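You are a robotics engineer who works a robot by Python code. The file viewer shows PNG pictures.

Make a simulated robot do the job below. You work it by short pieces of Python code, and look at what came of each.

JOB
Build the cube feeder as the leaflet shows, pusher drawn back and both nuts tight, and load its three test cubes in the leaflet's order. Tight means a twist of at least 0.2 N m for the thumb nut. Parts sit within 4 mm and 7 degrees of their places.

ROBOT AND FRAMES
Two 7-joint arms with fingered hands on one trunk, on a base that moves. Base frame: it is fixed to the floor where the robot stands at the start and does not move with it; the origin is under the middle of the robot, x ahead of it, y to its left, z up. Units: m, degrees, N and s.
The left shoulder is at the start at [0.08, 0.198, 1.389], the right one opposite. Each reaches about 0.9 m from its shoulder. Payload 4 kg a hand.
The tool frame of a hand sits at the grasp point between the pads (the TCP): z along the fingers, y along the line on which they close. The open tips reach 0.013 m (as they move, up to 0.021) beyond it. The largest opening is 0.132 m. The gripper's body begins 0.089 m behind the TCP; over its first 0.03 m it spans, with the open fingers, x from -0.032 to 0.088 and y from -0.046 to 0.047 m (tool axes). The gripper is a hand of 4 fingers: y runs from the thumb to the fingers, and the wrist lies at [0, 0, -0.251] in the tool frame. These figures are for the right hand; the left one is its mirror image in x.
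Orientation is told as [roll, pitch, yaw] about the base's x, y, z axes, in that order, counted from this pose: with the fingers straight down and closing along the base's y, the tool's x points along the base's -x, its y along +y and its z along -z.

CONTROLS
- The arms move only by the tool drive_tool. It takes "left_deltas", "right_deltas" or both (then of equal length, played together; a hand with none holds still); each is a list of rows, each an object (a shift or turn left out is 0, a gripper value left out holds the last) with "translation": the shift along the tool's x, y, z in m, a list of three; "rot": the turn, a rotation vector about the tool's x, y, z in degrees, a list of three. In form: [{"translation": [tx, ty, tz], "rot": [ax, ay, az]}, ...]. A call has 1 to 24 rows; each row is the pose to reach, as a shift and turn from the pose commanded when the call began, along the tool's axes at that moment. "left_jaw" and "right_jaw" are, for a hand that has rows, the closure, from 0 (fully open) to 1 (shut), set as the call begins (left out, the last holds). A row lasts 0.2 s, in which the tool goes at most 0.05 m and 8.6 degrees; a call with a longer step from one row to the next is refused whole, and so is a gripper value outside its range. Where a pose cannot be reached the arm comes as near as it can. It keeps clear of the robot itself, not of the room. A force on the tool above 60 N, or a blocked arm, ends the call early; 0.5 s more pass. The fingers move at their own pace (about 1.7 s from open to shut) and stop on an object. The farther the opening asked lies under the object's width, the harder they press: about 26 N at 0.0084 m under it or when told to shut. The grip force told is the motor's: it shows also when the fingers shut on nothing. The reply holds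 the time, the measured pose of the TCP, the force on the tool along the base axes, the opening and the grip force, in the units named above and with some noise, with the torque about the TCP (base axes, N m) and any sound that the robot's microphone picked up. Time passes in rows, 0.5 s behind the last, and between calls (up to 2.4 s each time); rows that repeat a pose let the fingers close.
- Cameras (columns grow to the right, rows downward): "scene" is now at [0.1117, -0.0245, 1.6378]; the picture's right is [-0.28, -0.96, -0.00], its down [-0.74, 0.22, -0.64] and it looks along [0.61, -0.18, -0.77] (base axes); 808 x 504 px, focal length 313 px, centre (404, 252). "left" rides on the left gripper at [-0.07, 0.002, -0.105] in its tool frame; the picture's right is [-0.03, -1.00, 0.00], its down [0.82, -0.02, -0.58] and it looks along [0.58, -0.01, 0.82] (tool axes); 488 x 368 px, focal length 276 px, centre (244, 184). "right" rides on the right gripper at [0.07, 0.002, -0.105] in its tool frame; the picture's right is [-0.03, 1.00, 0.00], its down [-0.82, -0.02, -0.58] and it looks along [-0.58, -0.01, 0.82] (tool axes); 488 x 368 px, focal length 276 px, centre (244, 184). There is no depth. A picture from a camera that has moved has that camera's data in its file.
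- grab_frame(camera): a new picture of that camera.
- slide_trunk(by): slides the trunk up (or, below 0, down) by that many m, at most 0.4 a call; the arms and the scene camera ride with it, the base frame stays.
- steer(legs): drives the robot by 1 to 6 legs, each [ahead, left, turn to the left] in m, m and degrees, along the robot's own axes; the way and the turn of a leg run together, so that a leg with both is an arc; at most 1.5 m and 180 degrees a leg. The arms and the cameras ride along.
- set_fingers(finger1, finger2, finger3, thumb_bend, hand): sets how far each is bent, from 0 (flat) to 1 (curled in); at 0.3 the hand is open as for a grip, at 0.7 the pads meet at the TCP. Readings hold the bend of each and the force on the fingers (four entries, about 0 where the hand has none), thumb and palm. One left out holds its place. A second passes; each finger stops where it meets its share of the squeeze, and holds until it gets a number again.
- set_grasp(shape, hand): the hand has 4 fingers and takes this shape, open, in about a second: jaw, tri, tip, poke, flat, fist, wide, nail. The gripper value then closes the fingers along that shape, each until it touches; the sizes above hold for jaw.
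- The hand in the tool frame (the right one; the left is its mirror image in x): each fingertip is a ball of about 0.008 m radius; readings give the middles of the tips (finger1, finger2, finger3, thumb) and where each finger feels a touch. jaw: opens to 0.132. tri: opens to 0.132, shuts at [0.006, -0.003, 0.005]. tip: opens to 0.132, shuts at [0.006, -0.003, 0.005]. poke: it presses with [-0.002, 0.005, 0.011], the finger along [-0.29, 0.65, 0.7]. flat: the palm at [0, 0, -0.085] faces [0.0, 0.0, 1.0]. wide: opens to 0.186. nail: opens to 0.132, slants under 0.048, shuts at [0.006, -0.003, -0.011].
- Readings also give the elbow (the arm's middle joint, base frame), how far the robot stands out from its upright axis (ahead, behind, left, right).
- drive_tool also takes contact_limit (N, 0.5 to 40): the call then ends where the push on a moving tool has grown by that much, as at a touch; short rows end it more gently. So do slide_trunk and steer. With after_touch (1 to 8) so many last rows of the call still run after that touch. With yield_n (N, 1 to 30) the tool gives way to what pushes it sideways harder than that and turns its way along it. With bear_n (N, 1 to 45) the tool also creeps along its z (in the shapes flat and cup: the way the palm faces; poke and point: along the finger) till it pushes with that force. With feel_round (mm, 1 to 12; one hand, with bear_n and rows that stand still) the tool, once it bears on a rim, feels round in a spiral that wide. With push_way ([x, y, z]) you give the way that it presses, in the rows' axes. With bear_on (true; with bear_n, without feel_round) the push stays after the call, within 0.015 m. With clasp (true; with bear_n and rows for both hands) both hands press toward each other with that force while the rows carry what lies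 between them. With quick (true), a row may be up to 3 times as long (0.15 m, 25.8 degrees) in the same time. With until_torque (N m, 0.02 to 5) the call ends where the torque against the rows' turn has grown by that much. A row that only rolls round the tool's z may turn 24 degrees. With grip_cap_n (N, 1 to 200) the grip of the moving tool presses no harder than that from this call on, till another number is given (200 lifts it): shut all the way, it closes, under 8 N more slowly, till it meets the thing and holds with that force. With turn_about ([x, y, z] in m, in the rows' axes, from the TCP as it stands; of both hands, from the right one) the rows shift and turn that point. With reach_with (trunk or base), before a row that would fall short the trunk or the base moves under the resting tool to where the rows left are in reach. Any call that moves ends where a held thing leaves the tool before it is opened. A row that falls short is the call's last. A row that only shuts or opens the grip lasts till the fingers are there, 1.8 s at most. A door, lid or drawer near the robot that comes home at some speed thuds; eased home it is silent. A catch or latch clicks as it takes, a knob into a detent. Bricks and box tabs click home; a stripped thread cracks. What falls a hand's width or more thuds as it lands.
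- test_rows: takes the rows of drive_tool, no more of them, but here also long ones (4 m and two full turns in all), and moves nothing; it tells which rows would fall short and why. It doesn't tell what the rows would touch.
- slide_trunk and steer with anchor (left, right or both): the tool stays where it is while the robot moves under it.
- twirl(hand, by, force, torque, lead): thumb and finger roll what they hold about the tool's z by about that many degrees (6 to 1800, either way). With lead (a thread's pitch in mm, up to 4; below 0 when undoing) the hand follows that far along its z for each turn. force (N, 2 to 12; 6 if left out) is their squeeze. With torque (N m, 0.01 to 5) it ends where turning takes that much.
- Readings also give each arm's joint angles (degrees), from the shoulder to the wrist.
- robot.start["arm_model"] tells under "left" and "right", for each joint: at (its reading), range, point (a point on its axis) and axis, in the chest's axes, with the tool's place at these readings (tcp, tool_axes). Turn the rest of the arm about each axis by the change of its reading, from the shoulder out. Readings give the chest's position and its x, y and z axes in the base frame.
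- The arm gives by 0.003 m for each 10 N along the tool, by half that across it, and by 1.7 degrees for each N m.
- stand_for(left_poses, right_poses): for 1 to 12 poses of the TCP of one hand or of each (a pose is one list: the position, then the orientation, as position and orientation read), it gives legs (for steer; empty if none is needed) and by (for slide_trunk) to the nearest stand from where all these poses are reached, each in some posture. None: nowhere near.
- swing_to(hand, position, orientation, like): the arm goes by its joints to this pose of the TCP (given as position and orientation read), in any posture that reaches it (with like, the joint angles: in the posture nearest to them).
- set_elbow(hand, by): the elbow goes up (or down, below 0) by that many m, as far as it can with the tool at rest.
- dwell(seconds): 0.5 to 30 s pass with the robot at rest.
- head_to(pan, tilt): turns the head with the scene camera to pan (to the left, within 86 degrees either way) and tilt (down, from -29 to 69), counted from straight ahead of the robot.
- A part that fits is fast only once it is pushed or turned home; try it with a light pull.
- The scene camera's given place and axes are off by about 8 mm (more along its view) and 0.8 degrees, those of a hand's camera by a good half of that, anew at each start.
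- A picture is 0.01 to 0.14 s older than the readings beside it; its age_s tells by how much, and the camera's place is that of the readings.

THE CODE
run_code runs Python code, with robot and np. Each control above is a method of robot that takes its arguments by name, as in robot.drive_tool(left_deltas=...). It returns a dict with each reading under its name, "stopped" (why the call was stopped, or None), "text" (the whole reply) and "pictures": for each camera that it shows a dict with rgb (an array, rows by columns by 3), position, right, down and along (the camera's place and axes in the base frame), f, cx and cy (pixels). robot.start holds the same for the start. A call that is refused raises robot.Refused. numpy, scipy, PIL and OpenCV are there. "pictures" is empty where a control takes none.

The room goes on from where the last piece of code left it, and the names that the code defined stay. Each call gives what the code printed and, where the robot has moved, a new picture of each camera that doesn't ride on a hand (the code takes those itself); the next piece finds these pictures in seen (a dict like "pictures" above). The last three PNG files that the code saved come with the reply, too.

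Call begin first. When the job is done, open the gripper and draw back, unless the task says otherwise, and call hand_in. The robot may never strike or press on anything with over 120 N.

Request:
begin()

```text
The code runs in /workdir/runs/start0.
clock: 0.0
left_position: [0.3824, 0.07, 1.0273]
left_orientation: [0.0, 0.0, 0.0]
left_contact_force: [0.1, 0.3, 0.1]
left_moment: [0.02, 0.05, 0.0]
left_width: 0.1317
left_grip_force: 0.1
left_shape: jaw
left_bend: [0.3, 0.3, 0.3, 0.3]
left_finger forces: [0.0, 0.0, 0.0, 0.0, 0.1, 0.0]
left_fingertips: [[-0.0179, 0.0742, 0.0049], [0.018, 0.0738, 0.0045], [0.0182, -0.0741, 0.0053], [-0.0175, -0.0738, 0.0043]]
left_joint angles: [-22.9, -39.7, 86.4, 70.7, 108.5, 161.1, -138.7]
left_elbow: [0.1174, 0.1807, 1.1702]
right_position: [0.2501, -0.4345, 0.9875]
right_orientation: [-0.1, 0.1, 0.0]
right_contact_force: [-0.3, -0.3, 0.0]
right_moment: [0.01, -0.02, 0.04]
right_width: 0.1319
right_grip_force: 0.0
right_shape: jaw
right_bend: [0.3, 0.3, 0.3, 0.3]
right_finger forces: [0.0, 0.1, 0.1, 0.0, 0.0, 0.1]
right_fingertips: [[0.0184, 0.0738, 0.0052], [-0.0185, 0.0746, 0.005], [-0.0182, -0.0736, 0.0049], [0.0188, -0.0737, 0.0049]]
right_joint angles: [54.3, -43.7, 73.8, 85.2, 114.3, 154.5, -30.0]
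right_elbow: [0.0796, -0.1972, 1.1397]
trunk travel left (down, up): [-0.798, 0.042]
robot x, y, heading: [0.0002, -0.0011, -0.0]
stands out: [0.477, 0.275, 0.312, 0.517]
chest position: [0.0003, -0.0003, 1.3891]
chest axes: [[1.0, 0.0, -0.0009], [0.0, 1.0, 0.0006], [0.0009, -0.0006, 1.0]]
head pan, tilt: [-16.3, 50.1]
at 0 s; pictures: scene
```

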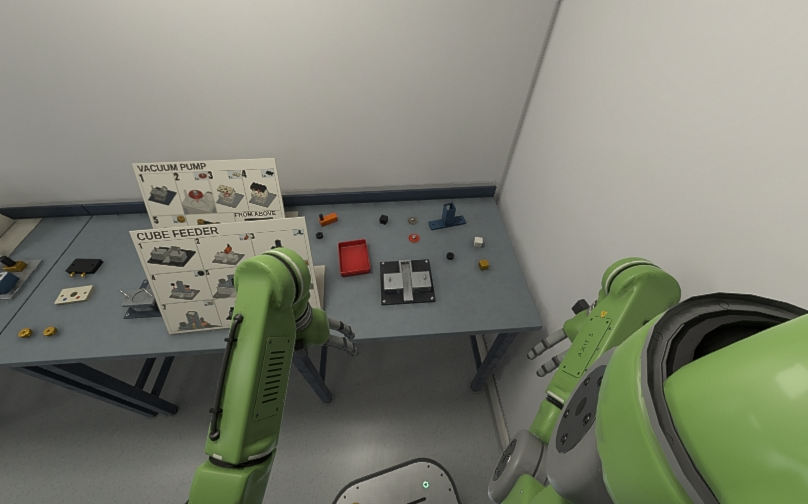

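```python
import os, json
from PIL import Image
print(robot.start.keys())
print(robot.start['arm_model'])
p=robot.start['pictures']['scene']
print({k:v for k,v in p.items() if k!='rgb'})
def save(img,name,scale=1,box=None):
    im=Image.fromarray(np.asarray(img).astype(np.uint8))
    if box: im=im.crop(box)
    if scale!=1: im=im.resize((int(im.width*scale),int(im.height*scale)),Image.LANCZOS)
    im.save(name)
save(p['rgb'],'a.png',5,(300,180,540,330))
save(p['rgb'],'b.png',5,(110,140,340,350))
```

```text
dict_keys(['stopped', 'text', 'clock', 'left_position', 'left_orientation', 'left_contact_force', 'left_moment', 'left_width', 'left_grip_force', 'left_shape', 'left_bend', 'left_finger forces', 'left_fingertips', 'left_joint angles', 'left_elbow', 'right_position', 'right_orientation', 'right_contact_force', 'right_moment', 'right_width', 'right_grip_force', 'right_shape', 'right_bend', 'right_finger forces', 'right_fingertips', 'right_joint angles', 'right_elbow', 'trunk travel left (down, up)', 'robot x, y, heading', 'stands out', 'chest position', 'chest axes', 'head pan, tilt', 'pictures', 'arm_model'])
{'left': {'at': [-22.88, -39.73, 86.45, 70.66, 108.46, 161.08, -138.66], 'range': [[-107.0, 107.0], [-66.0, 124.0], [-26.0, 95.0], [2.0, 147.0], [-164.0, 164.0], [-164.0, 164.0], [-172.0, 172.0]], 'point': [[0.0787, 0.1984, 0.1001], [0.0788, 0.1983, 0.0001], [-0.02, 0.24, -0.1292], [0.1155, 0.1828, -0.2179], [0.2106, 0.1426, -0.2049], [0.3802, 0.071, -0.1093], [0.3803, 0.071, -0.1793]], 'axis': [[-0.0009, 0.0006, 1.0], [-0.3889, -0.9213, 0.0002], [-0.3889, -0.9213, 0.0002], [-0.3889, -0.9213, 0.0002], [-0.8177, 0.345, -0.4609], [-0.6511, 0.5725, 0.4984], [-0.0016, 0.0013, 1.0]], 'slides': [False, False, False, False, False, False, False], 'tcp': [0.3806, 0.0707,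 -0.3606], 'tool_axes': [[-1.0, -0.0003, -0.0015], [-0.0003, 1.0, -0.0013], [0.0016, -0.0013, -1.0]]}, 'right': {'at': [54.33, -43.69, 73.8, 85.15, 114.33, 154.52, -30.01], 'range': [[-107.0, 107.0], [-66.0, 124.0], [-26.0, 95.0], [2.0, 147.0], [-164.0, 164.0], [-164.0, 164.0], [-172.0, 172.0]], 'point': [[0.0787, -0.1967, 0.1004], [0.0788, -0.1967, 0.0003], [0.0112, -0.1026, -0.1212], [0.0786, -0.1964, -0.2483], [0.1391, -0.2806, -0.2391], [0.2484, -0.433, -0.1504], [0.2485, -0.4331, -0.2204]], 'axis': [[0.0009, -0.0006, -1.0], [-0.8124, -0.5831, -0.0004], [-0.8124, -0.5831, -0.0004], [-0.8124, -0.5831, -0.0004], [0.5269, -0.7345, 0.4276], [0.7503, -0.4333, -0.4992], [0.0009, -0.0006, -1.0]], 'slides': [False, False, False, False, False, False, False], 'tcp': [0.2486, -0.4332, -0.4018], 'tool_axes': [[-1.0, 0.0, -0.0009], [0.0, 1.0, -0.0006], [0.0009, -0.0006, -1.0]]}}
{'position': array([ 0.1117, -0.0245,  1.6378]), 'right': array([-2.815e-01, -9.596e-01, -3.000e-04]), 'down': array([-0.7366,  0.2163, -0.6408]), 'along': array([ 0.6149, -0.1801, -0.7677]), 'f': 313.0, 'cx': 404.0, 'cy': 252.0, 'age_s': 0.052}
at 0 s; pictures: a.png, b.png
```

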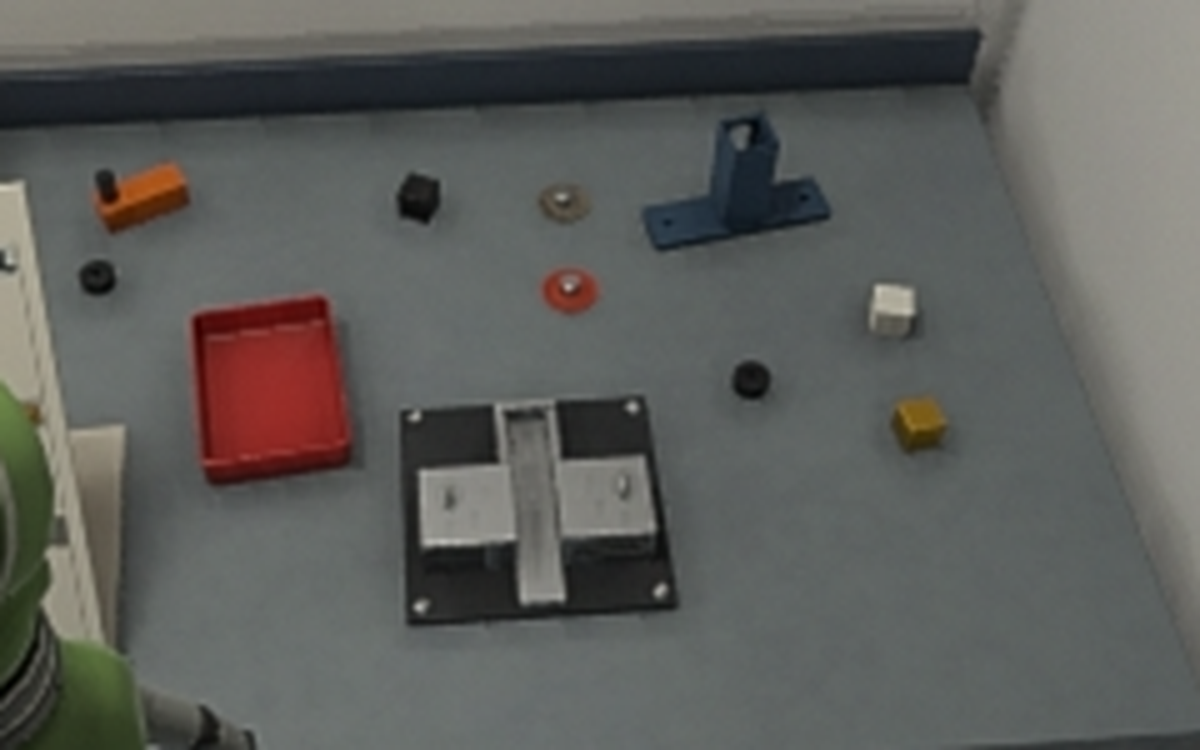

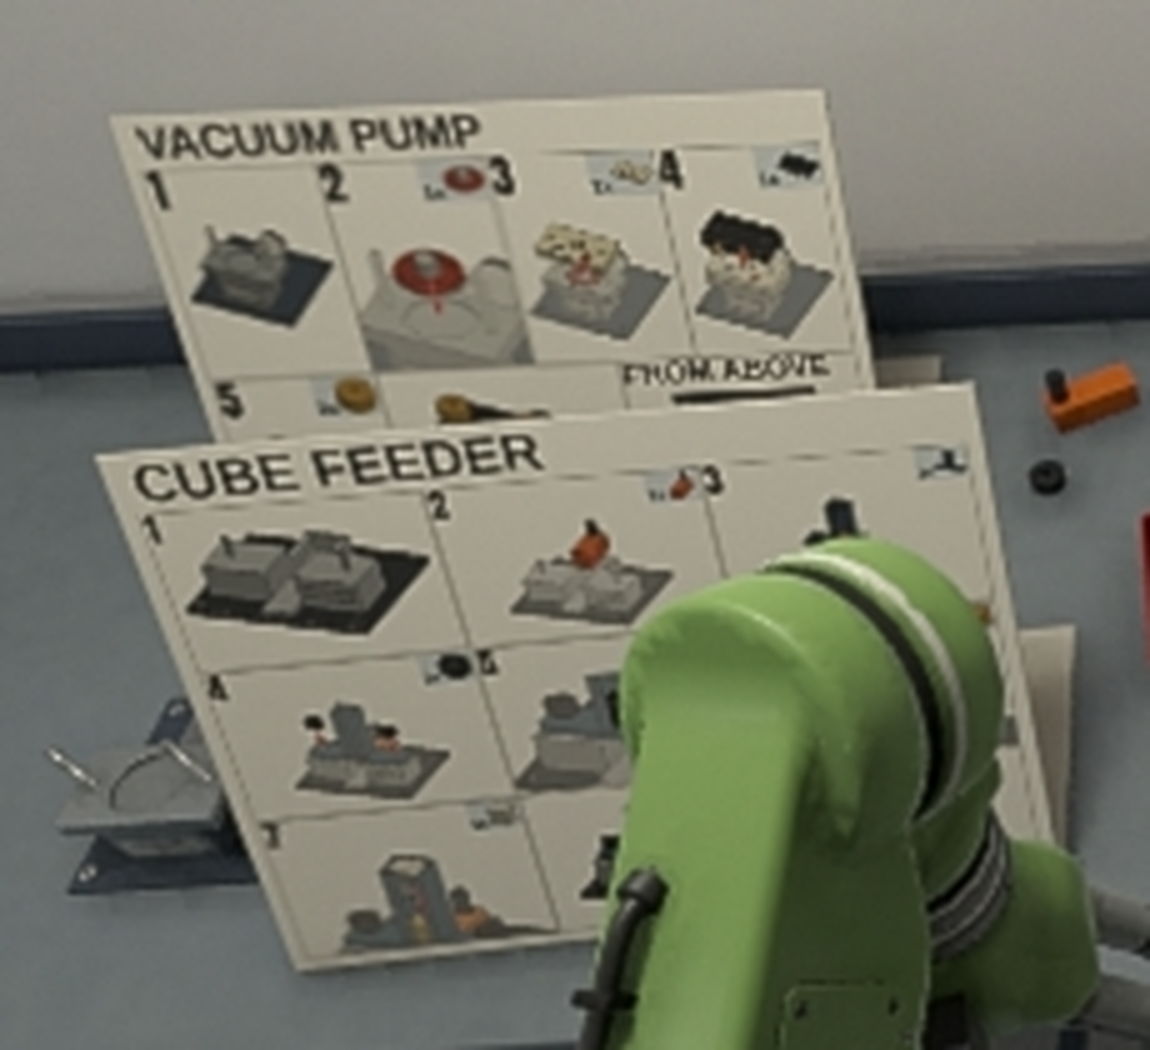

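```python
from scipy.spatial.transform import Rotation as Rot
import cv2
R0=np.diag([-1.,1,-1])
def ori2R(o): return Rot.from_euler('xyz',o,degrees=True).as_matrix()@R0
def R2ori(R): return Rot.from_matrix(R@R0.T).as_euler('xyz',degrees=True)
def ray(p,u,v):
    d=np.array(p['along'])+np.array(p['right'])*(u-p['cx'])/p['f']+np.array(p['down'])*(v-p['cy'])/p['f']
    return np.array(p['position']),d/np.linalg.norm(d)
def onz(p,u,v,z):
    o,d=ray(p,u,v); return o+d*(z-o[2])/d[2]
def proj(p,X):
    d=np.array(X)-np.array(p['position']); z=d@np.array(p['along'])
    return np.array([p['cx']+p['f']*(d@np.array(p['right']))/z,p['cy']+p['f']*(d@np.array(p['down']))/z])
def tri(obs):
    A=np.zeros((3,3));b=np.zeros(3)
    for p,u,v in obs:
        o,d=ray(p,u,v);M=np.eye(3)-np.outer(d,d);A+=M;b+=M@o
    X=np.linalg.solve(A,b)
    return X,[np.round(proj(p,X)-[u,v],1) for p,u,v in obs]
def grab(c):
    r=robot.grab_frame(camera=c); return r['pictures'][c]
S0=robot.start['pictures']['scene']
r=robot.grab_frame(camera='right'); print(r['text'])
PR0=r['pictures']['right']; PL0=grab('left')
save(PR0['rgb'],'a.png',2); save(PL0['rgb'],'b.png',2)
```

```text
taken
at 0 s; pictures: a.png, b.png
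```

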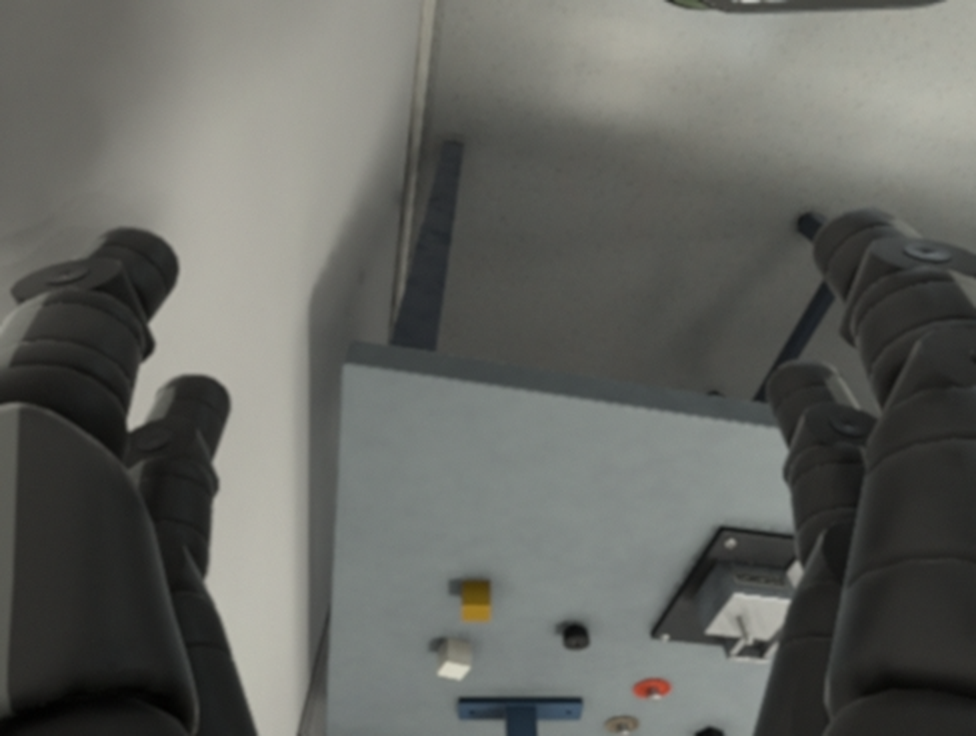

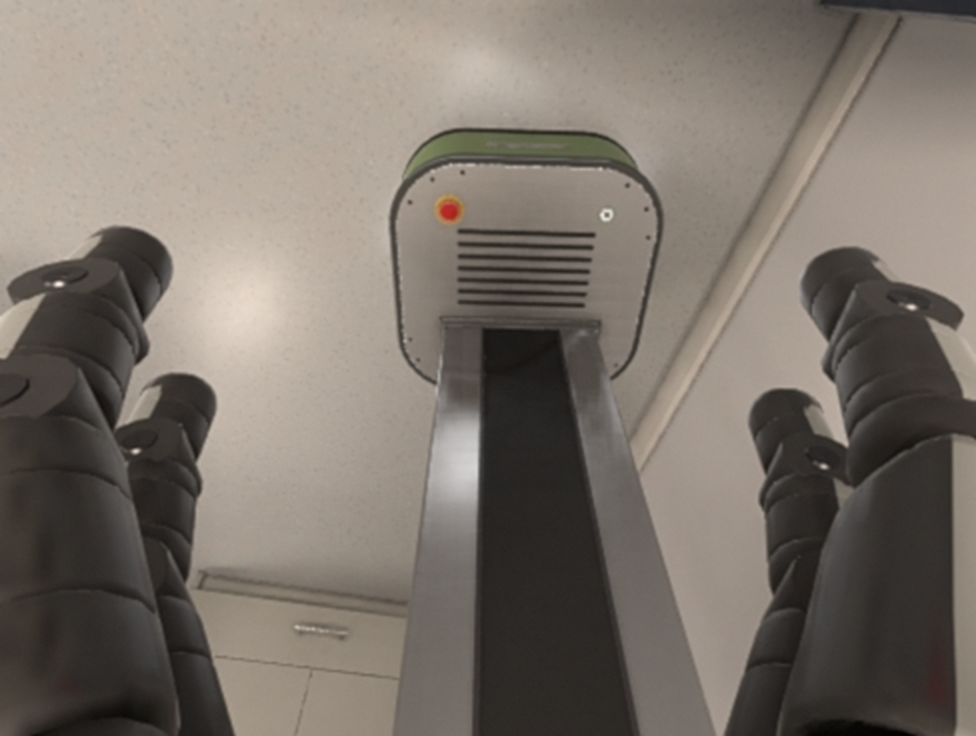

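```python
print(tri([(S0,300+918/5,180+423/5),(PR0,476/2,600/2)]))  # yellow
print(tri([(S0,300+893/5,180+308/5),(PR0,455/2,658/2)]))  # white
print(tri([(S0,300+751/5,180+380/5),(PR0,575/2,636/2)]))  # nut
print(tri([(S0,300+570/5,180+291/5),(PR0,652/2,689/2)]))  # red
print(tri([(S0,300+676/5,180+606/5),(PR0,721/2,528/2)]))  # base corner
print(tri([(S0,541,325),(PR0,343/2,364/2)]))  # table corner
for uv in [(395,330),(405,200),(418,50)]:
    print(onz(PR0,uv[0]/2,uv[1]/2,0.08))
```

```text
(array([ 0.65043644, -0.45846865,  0.80111435]), [array([-0.7,  0.9]), array([-1.5,  1.6])])
(array([ 0.74718036, -0.48395509,  0.80481567]), [array([-0.8,  0.9]), array([-1.6,  1.6])])
(array([ 0.71504129, -0.36353898,  0.80195417]), [array([-0.8,  1.2]), array([-1.6,  2. ])])
(array([ 0.8308516 , -0.27017734,  0.79965404]), [array([-0.7,  1.1]), array([-1.3,  1.8])])
(array([ 0.56016185, -0.25333612,  0.79928961]), [array([-0.7,  2.1]), array([-2.1,  3.5])])
(array([ 0.4176812 , -0.55121477,  0.75169932]), [array([-0.7,  1.2]), array([-2. ,  2.1])])
[ 0.78944256 -0.64673036  0.08      ]
[ 0.51050691 -0.59411435  0.08      ]
[ 0.27055137 -0.54650974  0.08      ]
at 0 s; pictures: none, as the robot has not moved
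```

```python
st=dict(robot.start)
def upd(r):
    global st
    for k,v in r.items():
        if k not in('pictures',): st[k]=v
    return r
def pose(h): return np.array(st[h+'_position'],float),ori2R(st[h+'_orientation'])
def brief(h):
    print(h,'pos',st[h+'_position'],'ori',st[h+'_orientation'],'F',st[h+'_contact_force'],'M',st[h+'_moment'],'w',st[h+'_width'],'g',st[h+'_grip_force'],'| stop:',st.get('stopped'),'t',st['clock'])
def mkrows(p0,Ra,p1,Rb,step=0.03,rstep=6,nmin=1):
    dt=Ra.T@(np.array(p1)-p0); rv=Rot.from_matrix(Ra.T@Rb).as_rotvec(degrees=True)
    n=int(max(nmin,np.ceil(np.linalg.norm(dt)/step),np.ceil(np.linalg.norm(rv)/rstep)))
    return [{'translation':(dt*(i+1)/n).tolist(),'rot':(rv*(i+1)/n).tolist()} for i in range(n)]
def move(h,p=None,o=None,step=0.03,rstep=6,test=True,quiet=False,**kw):
    for it in range(6):
        p0,Ra=pose(h)
        p1=p0 if p is None else np.array(p,float)
        Rb=Ra if o is None else (ori2R(o) if np.ndim(o)==1 else o)
        rows=mkrows(p0,Ra,p1,Rb,step,rstep)
        last=len(rows)<=24
        rows=rows[:24]
        r=upd(robot.drive_tool(**{h+'_deltas':rows},**kw))
        if r['stopped'] or last: break
    if not quiet: brief(h)
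    return r
def test(h,p=None,o=None):
    p0,Ra=pose(h)
    p1=p0 if p is None else np.array(p,float)
    Rb=Ra if o is None else (ori2R(o) if np.ndim(o)==1 else o)
    rows=mkrows(p0,Ra,p1,Rb,0.05,8)
    if len(rows)>24: rows=[rows[int(i)] for i in np.linspace(0,len(rows)-1,24)]
    r=robot.test_rows(**{h+'_deltas':rows}); print(r['text']); return r
for uv in [(170,334),(325,305),(129,231),(305,216)]: print(onz(S0,*uv,0.78))
test('right',[0.28,-0.33,1.0]); test('left',[0.25,0.42,1.05],[0,0,40])
```

```text
[0.69164318 0.52021943 0.78      ]
[0.66117987 0.07215972 0.78      ]
[1.19116155 0.74336126 0.78      ]
[1.0866353  0.09731192 0.78      ]
right hand would fall short: row 1, 2, 3 (row 1: the arm would meet the robot's body; short by 0.021 m and 0.0 degrees; no clear posture reaches the last pose from here; it does with the base 0.071 m ahead and 0.071 to the left; it does with the tool turned by [0.0, -15.0, 0.0] degrees about the base axes; with reach_with the robot looks for a place from which the rows are in reach)
right fingertips at the last pose, as now bent (base frame): [[0.261, -0.255, 0.994], [0.297, -0.255, 0.994], [0.297, -0.403, 0.994], [0.261, -0.403, 0.994]]
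left hand would fall short: row 4, 5, 6, 7, 8 (row 4: the arm would meet the robot's body; short by 0.026 m and 3.0 degrees; no clear posture reaches the last pose from here; it does with the base -0.1 m ahead and 0.0 to the left; it does with the tool turned by [10.0, -11.0, 0.0] degrees about the base axes; with reach_with the robot looks for a place from which the rows are in reach)
left fingertips at the last pose, as now bent (base frame): [[0.215, 0.488, 1.045], [0.188, 0.465, 1.045], [0.283, 0.352, 1.045], [0.31, 0.375, 1.045]]
at 0 s; pictures: scene
```

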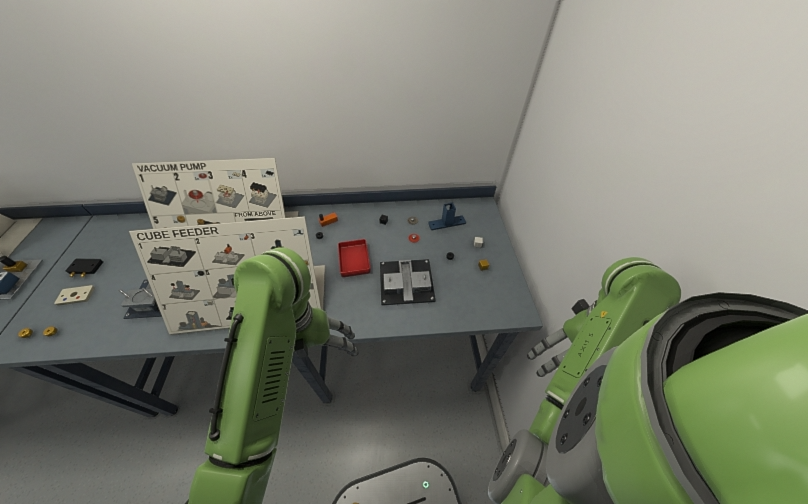

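```python
test('right',[0.42,-0.33,1.0]); test('left',[0.42,0.45,1.05],[0,0,0]); test('left',[0.45,0.35,1.05],[0,-80,-11]); test('left',[0.3,0.55,1.03],[0,0,0])
```

```text
every row is in reach
right fingertips at the last pose, as now bent (base frame): [[0.401, -0.255, 0.995], [0.437, -0.255, 0.995], [0.437, -0.403, 0.995], [0.401, -0.403, 0.995]]
left hand would fall short: row 4, 5, 6, 7, 8 (row 4: the arm would meet the robot's body; short by 0.026 m and 0.0 degrees; another posture of the arm reaches the last pose; with reach_with the robot looks for a place from which the rows are in reach)
left fingertips at the last pose, as now bent (base frame): [[0.437, 0.524, 1.045], [0.401, 0.524, 1.045], [0.401, 0.376, 1.045], [0.437, 0.376, 1.045]]
left hand would fall short: row 6, 7, 8, 9, 10, 11 (row 6: the arm would meet the robot's body; short by 0.025 m and 7.0 degrees; another posture of the arm reaches the last pose; with reach_with the robot looks for a place from which the rows are in reach)
left fingertips at the last pose, as now bent (base frame): [[0.471, 0.421, 1.067], [0.465, 0.422, 1.032], [0.437, 0.277, 1.032], [0.443, 0.276, 1.067]]
left hand would fall short: row 4, 5, 6, 7, 8, 9, 10 (row 4: the arm would meet the robot's body; short by 0.036 m and 0.0 degrees; another posture of the arm reaches the last pose; with reach_with the robot looks for a place from which the rows are in reach)
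left fingertips at the last pose, as now bent (base frame): [[0.317, 0.624, 1.025], [0.281, 0.624, 1.025], [0.281, 0.476, 1.025], [0.317, 0.476, 1.025]]
at 0 s; pictures: scene
```

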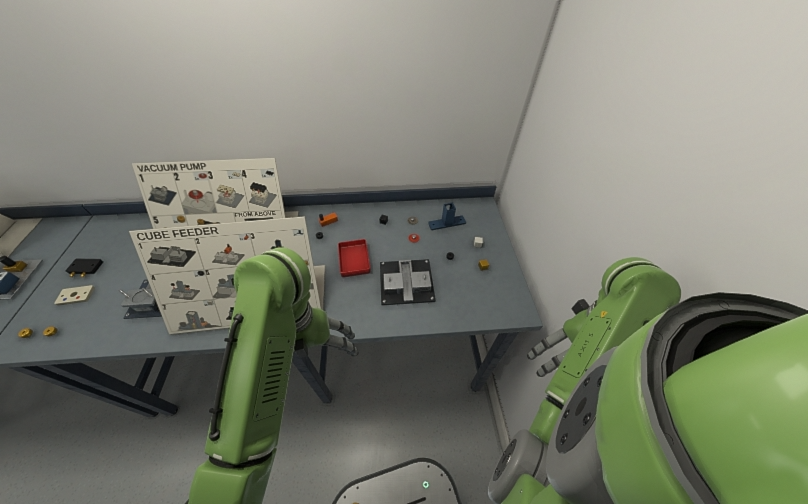

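```python
move('right',[0.40,-0.35,1.0])
r=upd(robot.steer(legs=[[-0.12,0.2,0],[0,0.1,-11]])); print(r['text'])
```

```text
right pos [0.4007, -0.3496, 1.0008] ori [0.0, 0.1, 0.0] F [-0.1, -0.6, -0.3] M [-0.01, -0.03, 0.0] w 0.1319 g 0.0 | stop: None t 2.7
clock: 5.9
left_position: [0.2794, 0.2994, 1.0277]
left_orientation: [-0.3, 0.0, -11.0]
left_contact_force: [0.3, 0.1, -0.2]
left_moment: [-0.03, 0.03, -0.02]
left_width: 0.1317
left_grip_force: 0.0
left_shape: jaw
left_bend: [0.3, 0.3, 0.3, 0.3]
left_finger forces: [0.1, 0.0, 0.0, 0.1, 0.1, 0.0]
left_fingertips: [[-0.0179, 0.0742, 0.0049], [0.018, 0.0738, 0.0045], [0.0182, -0.0741, 0.0053], [-0.0175, -0.0738, 0.0043]]
left_joint angles: [-22.8, -38.0, 81.7, 73.0, 110.2, 159.2, -136.9]
left_elbow: [0.0401, 0.4583, 1.1746]
right_position: [0.2151, -0.1162, 1.0011]
right_orientation: [-0.1, 0.1, -11.2]
right_contact_force: [-0.3, -1.1, 0.0]
right_moment: [-0.01, 0.0, 0.02]
right_width: 0.1319
right_grip_force: 0.0
right_shape: jaw
right_bend: [0.3, 0.3, 0.3, 0.3]
right_finger forces: [0.0, 0.0, 0.0, 0.1, 0.1, 0.1]
right_fingertips: [[0.0184, 0.0738, 0.0052], [-0.0185, 0.0746, 0.005], [-0.0182, -0.0736, 0.0049], [0.0188, -0.0737, 0.0049]]
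right_joint angles: [25.4, -30.3, 74.9, 69.0, 117.9, 150.3, 2.6]
right_elbow: [-0.0208, 0.0557, 1.163]
trunk travel left (down, up): [-0.812, 0.028]
robot x, y, heading: [-0.1113, 0.301, -11.3]
stands out: [0.477, 0.275, 0.315, 0.429]
chest position: [-0.1078, 0.3043, 1.4029]
chest axes: [[0.9811, -0.1937, -0.0007], [0.1937, 0.9811, -0.0027], [0.0013, 0.0025, 1.0]]
head pan, tilt: [-16.3, 50.1]
at 6 s; pictures: scene
```

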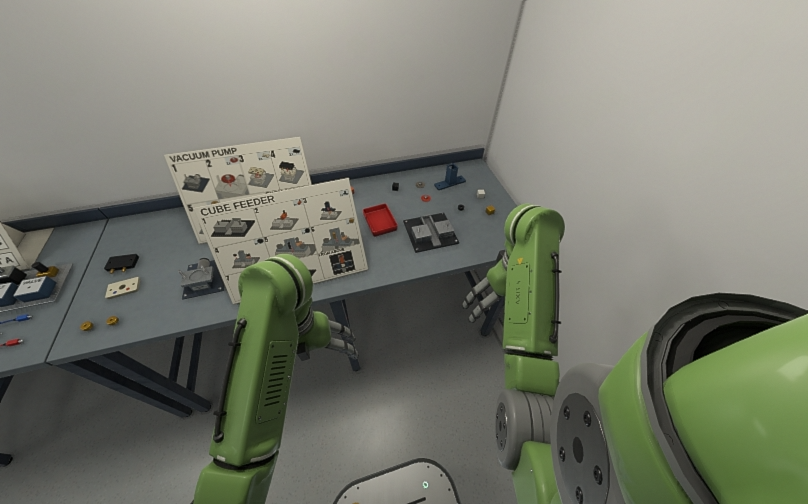

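```python
S1=seen['scene']
TL=tri([(S0,129,231),(S1,194,204)]);TR=tri([(S0,305,216),(S1,348,178)]);BL=tri([(S0,170,334),(S1,234,303)])
print(TL,TR,BL,onz(S1,368,269,0.78))
test('left',[0.45,0.33,1.0],[0,-80,-11])
```

```text
(array([0.78811535, 0.45593576, 1.10564211]), [array([-1.2, -1.6]), array([1.1, 1.5])]) (array([0.74438653, 0.05469693, 1.08242104]), [array([-0.2, -0.3]), array([0.2, 0.3])]) (array([0.65414235, 0.48445856, 0.83774774]), [array([-0.3, -0.4]), array([0.3, 0.4])]) [0.63067615 0.06823755 0.78      ]
every row is in reach
left fingertips at the last pose, as now bent (base frame): [[0.472, 0.397, 1.017], [0.465, 0.399, 0.982], [0.437, 0.253, 0.981], [0.443, 0.252, 1.017]]
at 6 s; pictures: scene
```

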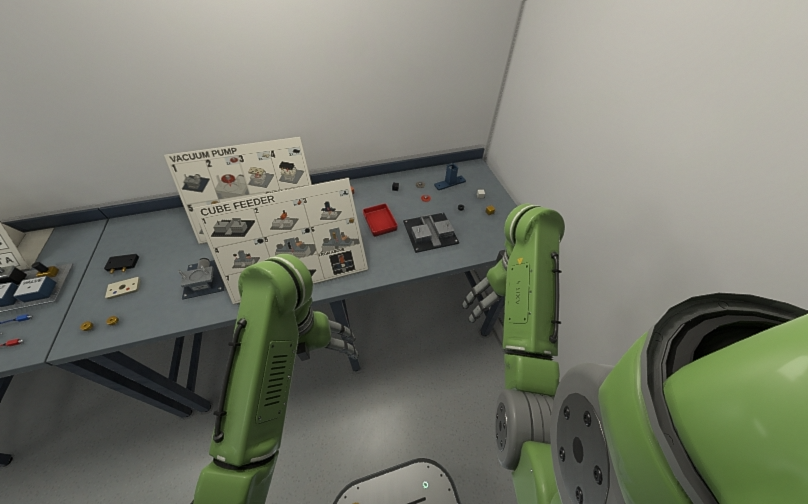

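```python
move('left',[0.47,0.29,1.05],[0,-95,-7])
P=grab('left'); save(P['rgb'],'a.png',2.5); PL1=P
print(st['left_joint angles'])
```

```text
left pos [0.4695, 0.2859, 1.0501] ori [174.8, -85.0, 178.0] F [0.7, -0.1, 0.0] M [-0.03, 0.01, -0.01] w 0.1317 g 0.2 | stop: None t 10.2
[-25.8, -15.7, 6.0, 99.2, 70.0, 35.1, 0.3]
at 10 s; pictures: scene, a.png
```

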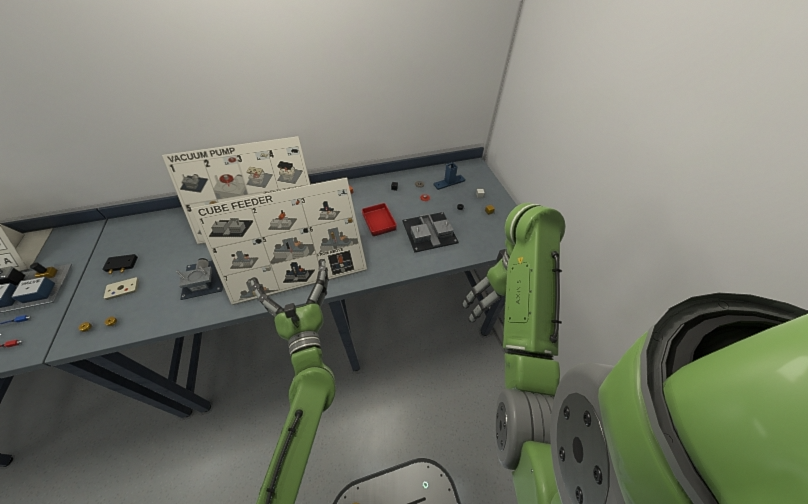

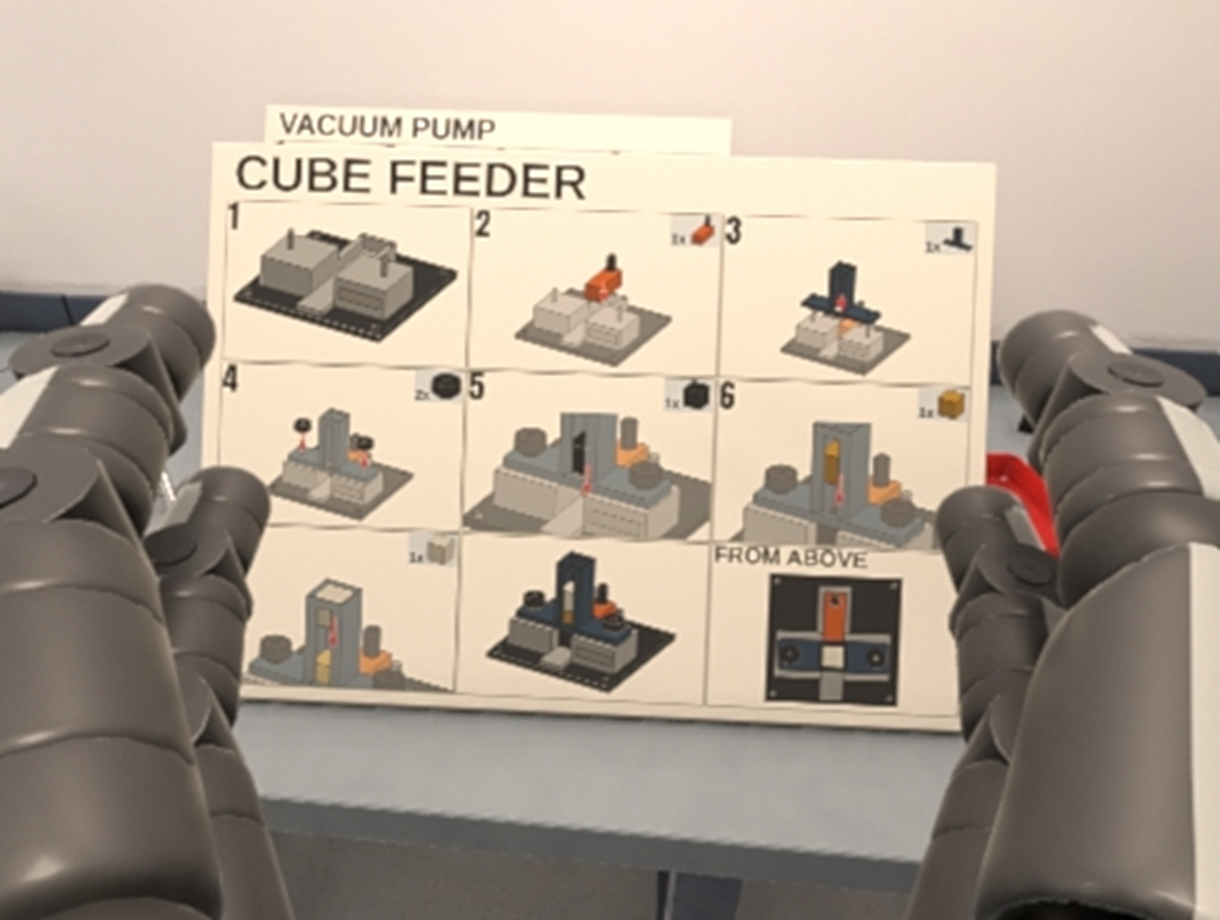

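```python
S2=seen['scene']
TL=tri([(S0,129,231),(S1,194,204),(PL1,213/2.5,142/2.5)]);TR=tri([(S0,305,216),(S1,348,178),(PL1,996/2.5,164/2.5)])
BR=tri([(S1,368,269),(PL1,970/2.5,731/2.5)])
print(TL,TR,BR)
TL,TR,BR=TL[0],TR[0],BR[0]
ex=(TR-TL)/np.linalg.norm(TR-TL); ey=(BR-TR); ey-=ex*(ey@ex); H=np.linalg.norm(ey); ey/=H; nn=np.cross(ey,ex); print(ex,ey,nn,H)
```

```text
(array([0.83504888, 0.47756267, 1.0676775 ]), [array([ 4.2, -2.3]), array([-1.8,  4.2]), array([-1.2, -4.9])]) (array([0.74692727, 0.04891537, 1.07193118]), [array([3. , 1.5]), array([2.2, 2.2]), array([-8.5, -8.7])]) (array([0.58446185, 0.07905736, 0.81806116]), [array([1.6, 4.3]), array([ -3. , -12.1])])
[-0.20135994 -0.97946909  0.00971977] [-0.53587222  0.10184776 -0.83813364] [-0.81993606  0.17397509  0.54537834] 0.3029076039981867
at 10 s; pictures: none, as the robot has not moved
```

```python
Rl=ori2R([0,-92,-11])
camL=np.array([-0.07,0.002,-0.105]); alL=np.array([0.58,-0.01,0.82])
def look_leaf(a,b,d):
    X=TL+ex*a+ey*b
    return X-d*(Rl@alL)-Rl@camL
move('left',look_leaf(0.29,0.2,0.25),Rl)
P=grab('left'); save(P['rgb'],'a.png',3)
print(st['left_joint angles'])
```

```text
left pos [0.567, 0.2343, 0.9763] ori [-172.4, -87.8, 161.3] F [0.2, 0.2, 0.0] M [0.02, -0.01, 0.01] w 0.1317 g 0.0 | stop: None t 11.7
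[-20.9, 9.3, -3.6, 71.1, 47.3, 30.3, 29.7]
at 12 s; pictures: scene, a.png
```

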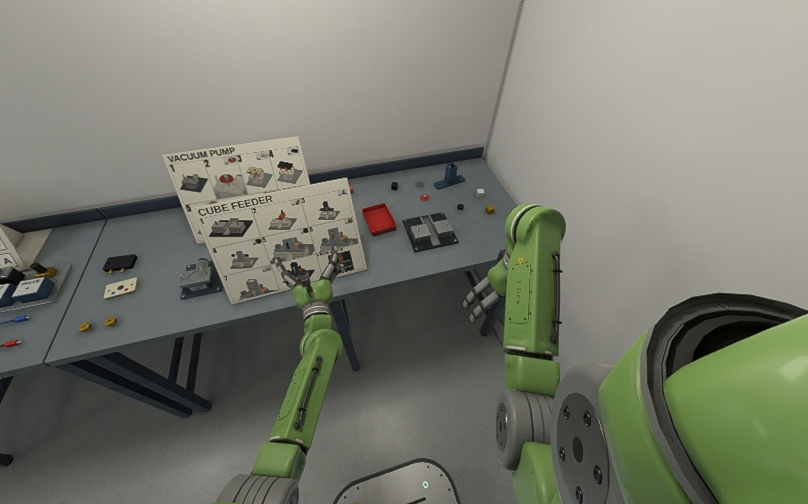

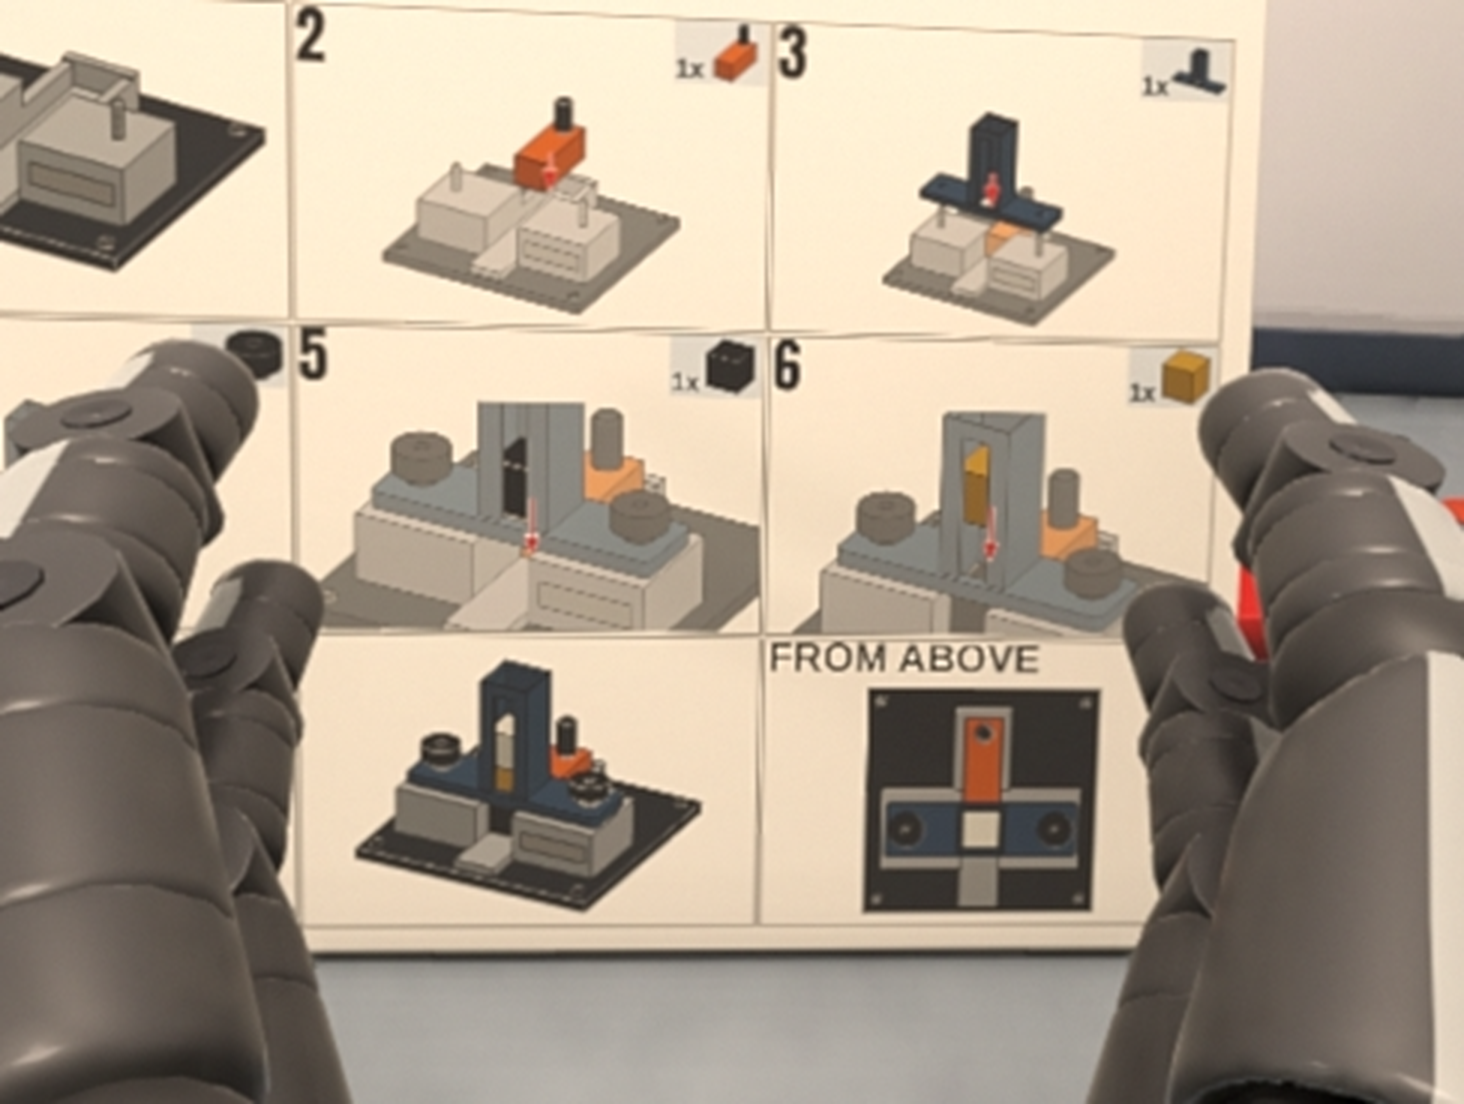

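```python
PL2=P
save(P['rgb'],'b.png',5,(100,205,390,315))
move('left',look_leaf(0.12,0.17,0.24),Rl)
P=grab('left'); save(P['rgb'],'a.png',3); PL3=P
print(st['left_joint angles'])
```

```text
left pos [0.6295, 0.3958, 0.9906] ori [-177.1, -88.4, 165.9] F [-0.1, -0.4, -0.2] M [0.01, 0.0, 0.01] w 0.1317 g 0.1 | stop: None t 13.6
[6.1, 9.6, -4.0, 74.7, -31.7, 14.9, 113.9]
at 14 s; pictures: scene, b.png, a.png
```

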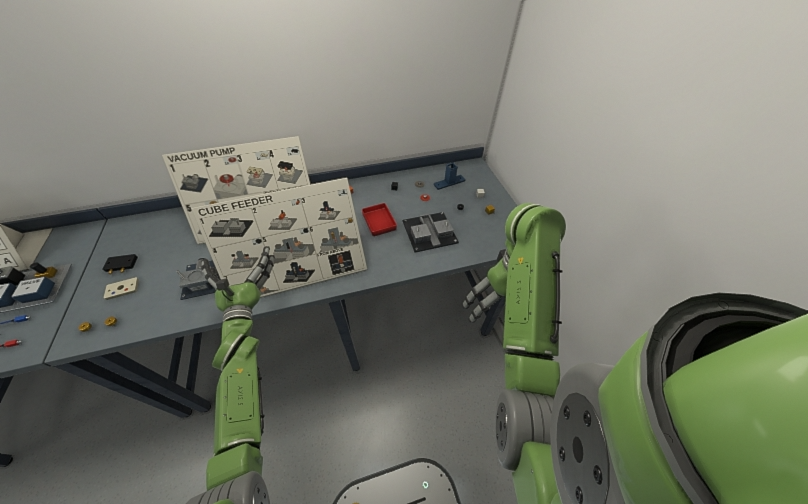

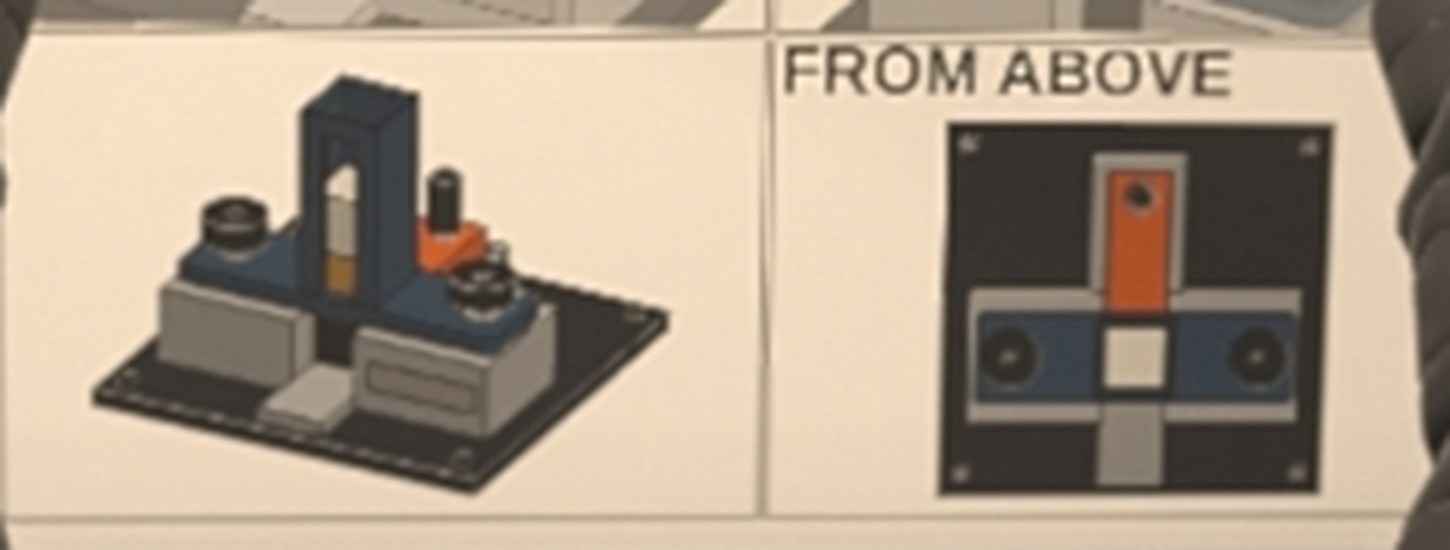

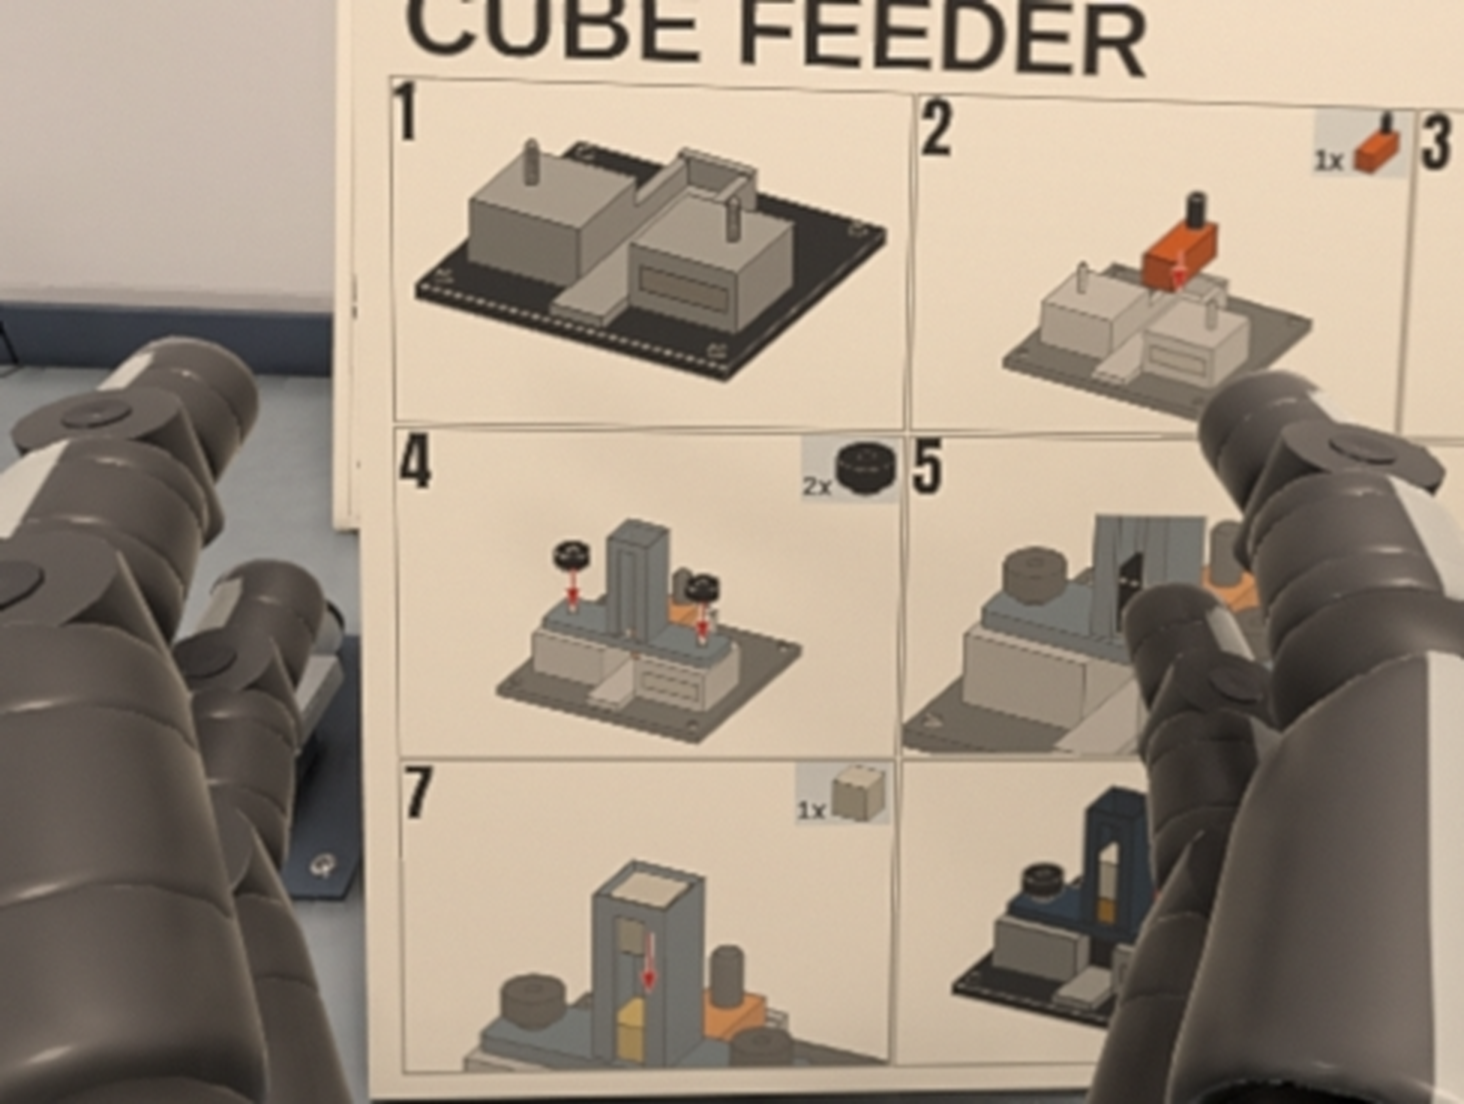

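```python
from scipy.optimize import least_squares
AM=robot.start['arm_model']
def fk(h,q,pts=False):
    m=AM[h]; R=np.eye(3); t=np.zeros(3); P=[]
    for i in range(7):
        a=np.array(m['axis'][i]); a=a/np.linalg.norm(a); p=np.array(m['point'][i])
        P.append(R@p+t)
        Ri=Rot.from_rotvec(a*np.radians(q[i]-m['at'][i])).as_matrix()
        t=R@(p-Ri@p)+t; R=R@Ri
    T=R@np.array(m['tcp'])+t; RR=R@np.array(m['tool_axes']).T
    return (T,RR,P) if pts else (T,RR)
def chest(): return np.array(st['chest position']),np.array(st['chest axes']).T
def fkw(h,q):
    c,C=chest(); T,RR,P=fk(h,q,True); return c+C@T,C@RR,[c+C@p for p in P]
for h in('left','right'):
    T,RR,P=fkw(h,st[h+'_joint angles']); print(T,R2ori(RR),st[h+'_position'],st[h+'_orientation'])
def rb(x,y,z):
    X,Y,Hd=st['robot x, y, heading']; a=np.radians(Hd)
    return np.array([X+x*np.cos(a)-y*np.sin(a),Y+x*np.sin(a)+y*np.cos(a),z])
move('left',[0.47,0.42,1.05],Rl)
test('left',rb(0.25,0.60,1.03),[0,-20,50])
```

```text
[0.62813338 0.39630721 0.99122254] [-175.93991524  -88.33407253  164.84591481] [0.6295, 0.3958, 0.9906] [-177.1, -88.4, 165.9]
[ 0.21360971 -0.11975754  1.00095945] [ -0.01282321   0.06095227 -11.29695075] [0.2153, -0.12, 1.0004] [0.0, 0.0, -11.1]
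left pos [0.4688, 0.4188, 1.0498] ori [172.3, -87.8, 177.1] F [-0.5, -0.6, -0.2] M [-0.01, 0.01, 0.0] w 0.1317 g 0.1 | stop: None t 15.3
left hand would fall short: row 1, 2, 3, 4, 5, 6, 7, 8, 9, 10, 11, 12 (row 1: the arm would meet the robot's body; short by 0.026 m and 5.0 degrees; another posture of the arm reaches the last pose; with reach_with the robot looks for a place from which the rows are in reach)
left fingertips at the last pose, as now bent (base frame): [[0.207, 0.902, 1.03], [0.186, 0.876, 1.018], [0.299, 0.78, 1.018], [0.321, 0.806, 1.03]]
at 15 s; pictures: scene
```

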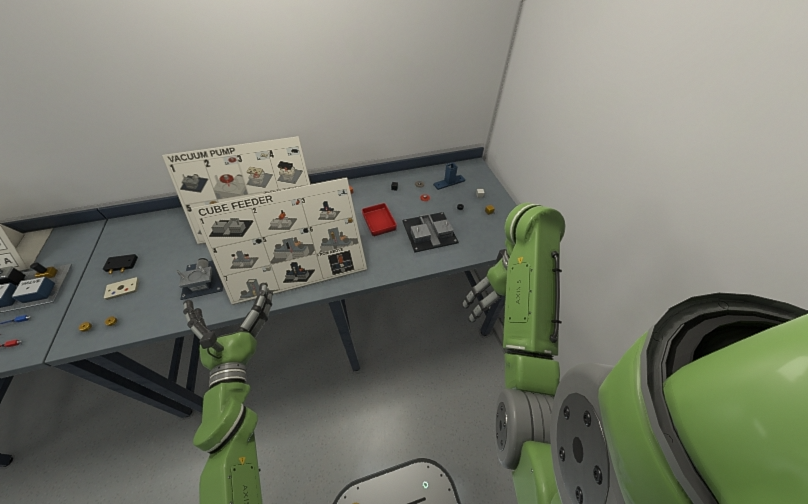

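```python
r=upd(robot.swing_to(hand='left',position=rb(0.05,0.63,1.02).tolist(),orientation=[0,-25,79]))
brief('left'); print(st['left_joint angles'],st['stands out'],st['left_elbow'])
def o2l(o): return [float(x) for x in o]
poses=[[0.63,-0.17,0.84,0,0,-11],[0.63,-0.17,1.0,0,0,-11],[0.715,-0.36,0.79,0,0,-11],[0.87,-0.42,0.84,0,0,-11],[0.93,-0.19,0.79,0,0,-11],[0.75,-0.48,0.79,0,0,-11],[0.98,0,0.79,0,0,-11]]
print(robot.stand_for(right_poses=poses)['text'])
print(robot.stand_for(right_poses=poses[:3])['text'])
```

```text
left pos [0.0609, 0.9081, 1.0199] ori [0.0, -25.0, 79.0] F [-0.2, 0.0, -0.4] M [0.01, 0.01, 0.0] w 0.1317 g 0.0 | stop: None t 19.1
[95.4, -32.2, 66.8, 80.5, 37.7, -109.9, 120.8] [0.448, 0.275, 0.661, 0.431] [0.01, 0.5186, 1.1538]
legs: None
by: None
legs: [[0.525, -0.225, 0.0]]
by: 0.0
at 19 s; pictures: scene
```

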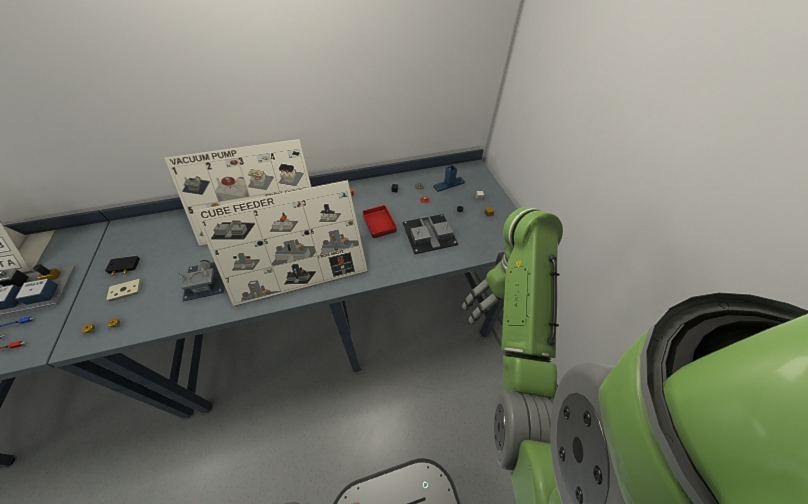

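```python
def goto(x,y,hd=-11.0,**kw):
    X,Y,Hd=st['robot x, y, heading']; a=np.radians(Hd); dx,dy=x-X,y-Y
    leg=[dx*np.cos(a)+dy*np.sin(a),-dx*np.sin(a)+dy*np.cos(a),(hd-Hd) if abs(hd-Hd)>1.0 else 0.0]
    r=upd(robot.steer(legs=[[float(v) for v in leg]],**kw)); print('base',st['robot x, y, heading'],r['stopped'],st['chest position']); return r
goto(0.15,0.07)
upd(robot.head_to(pan=-15,tilt=55))
move('right',[0.56,-0.17,0.97],[0,0,-11])
print(st['right_joint angles'])
P=grab('right'); save(P['rgb'],'a.png',3); PA=[P]
```

```text
base [0.1517, 0.068, -11.2] None [0.1542, 0.0697, 1.4107]
right pos [0.5607, -0.1706, 0.9677] ori [0.0, 0.0, -11.1] F [-0.1, -0.2, 0.3] M [0.01, 0.02, -0.01] w 0.1319 g 0.1 | stop: None t 25.4
[-6.1, -17.9, 52.9, 78.2, 119.0, 149.1, 35.1]
at 25 s; pictures: scene, a.png
```

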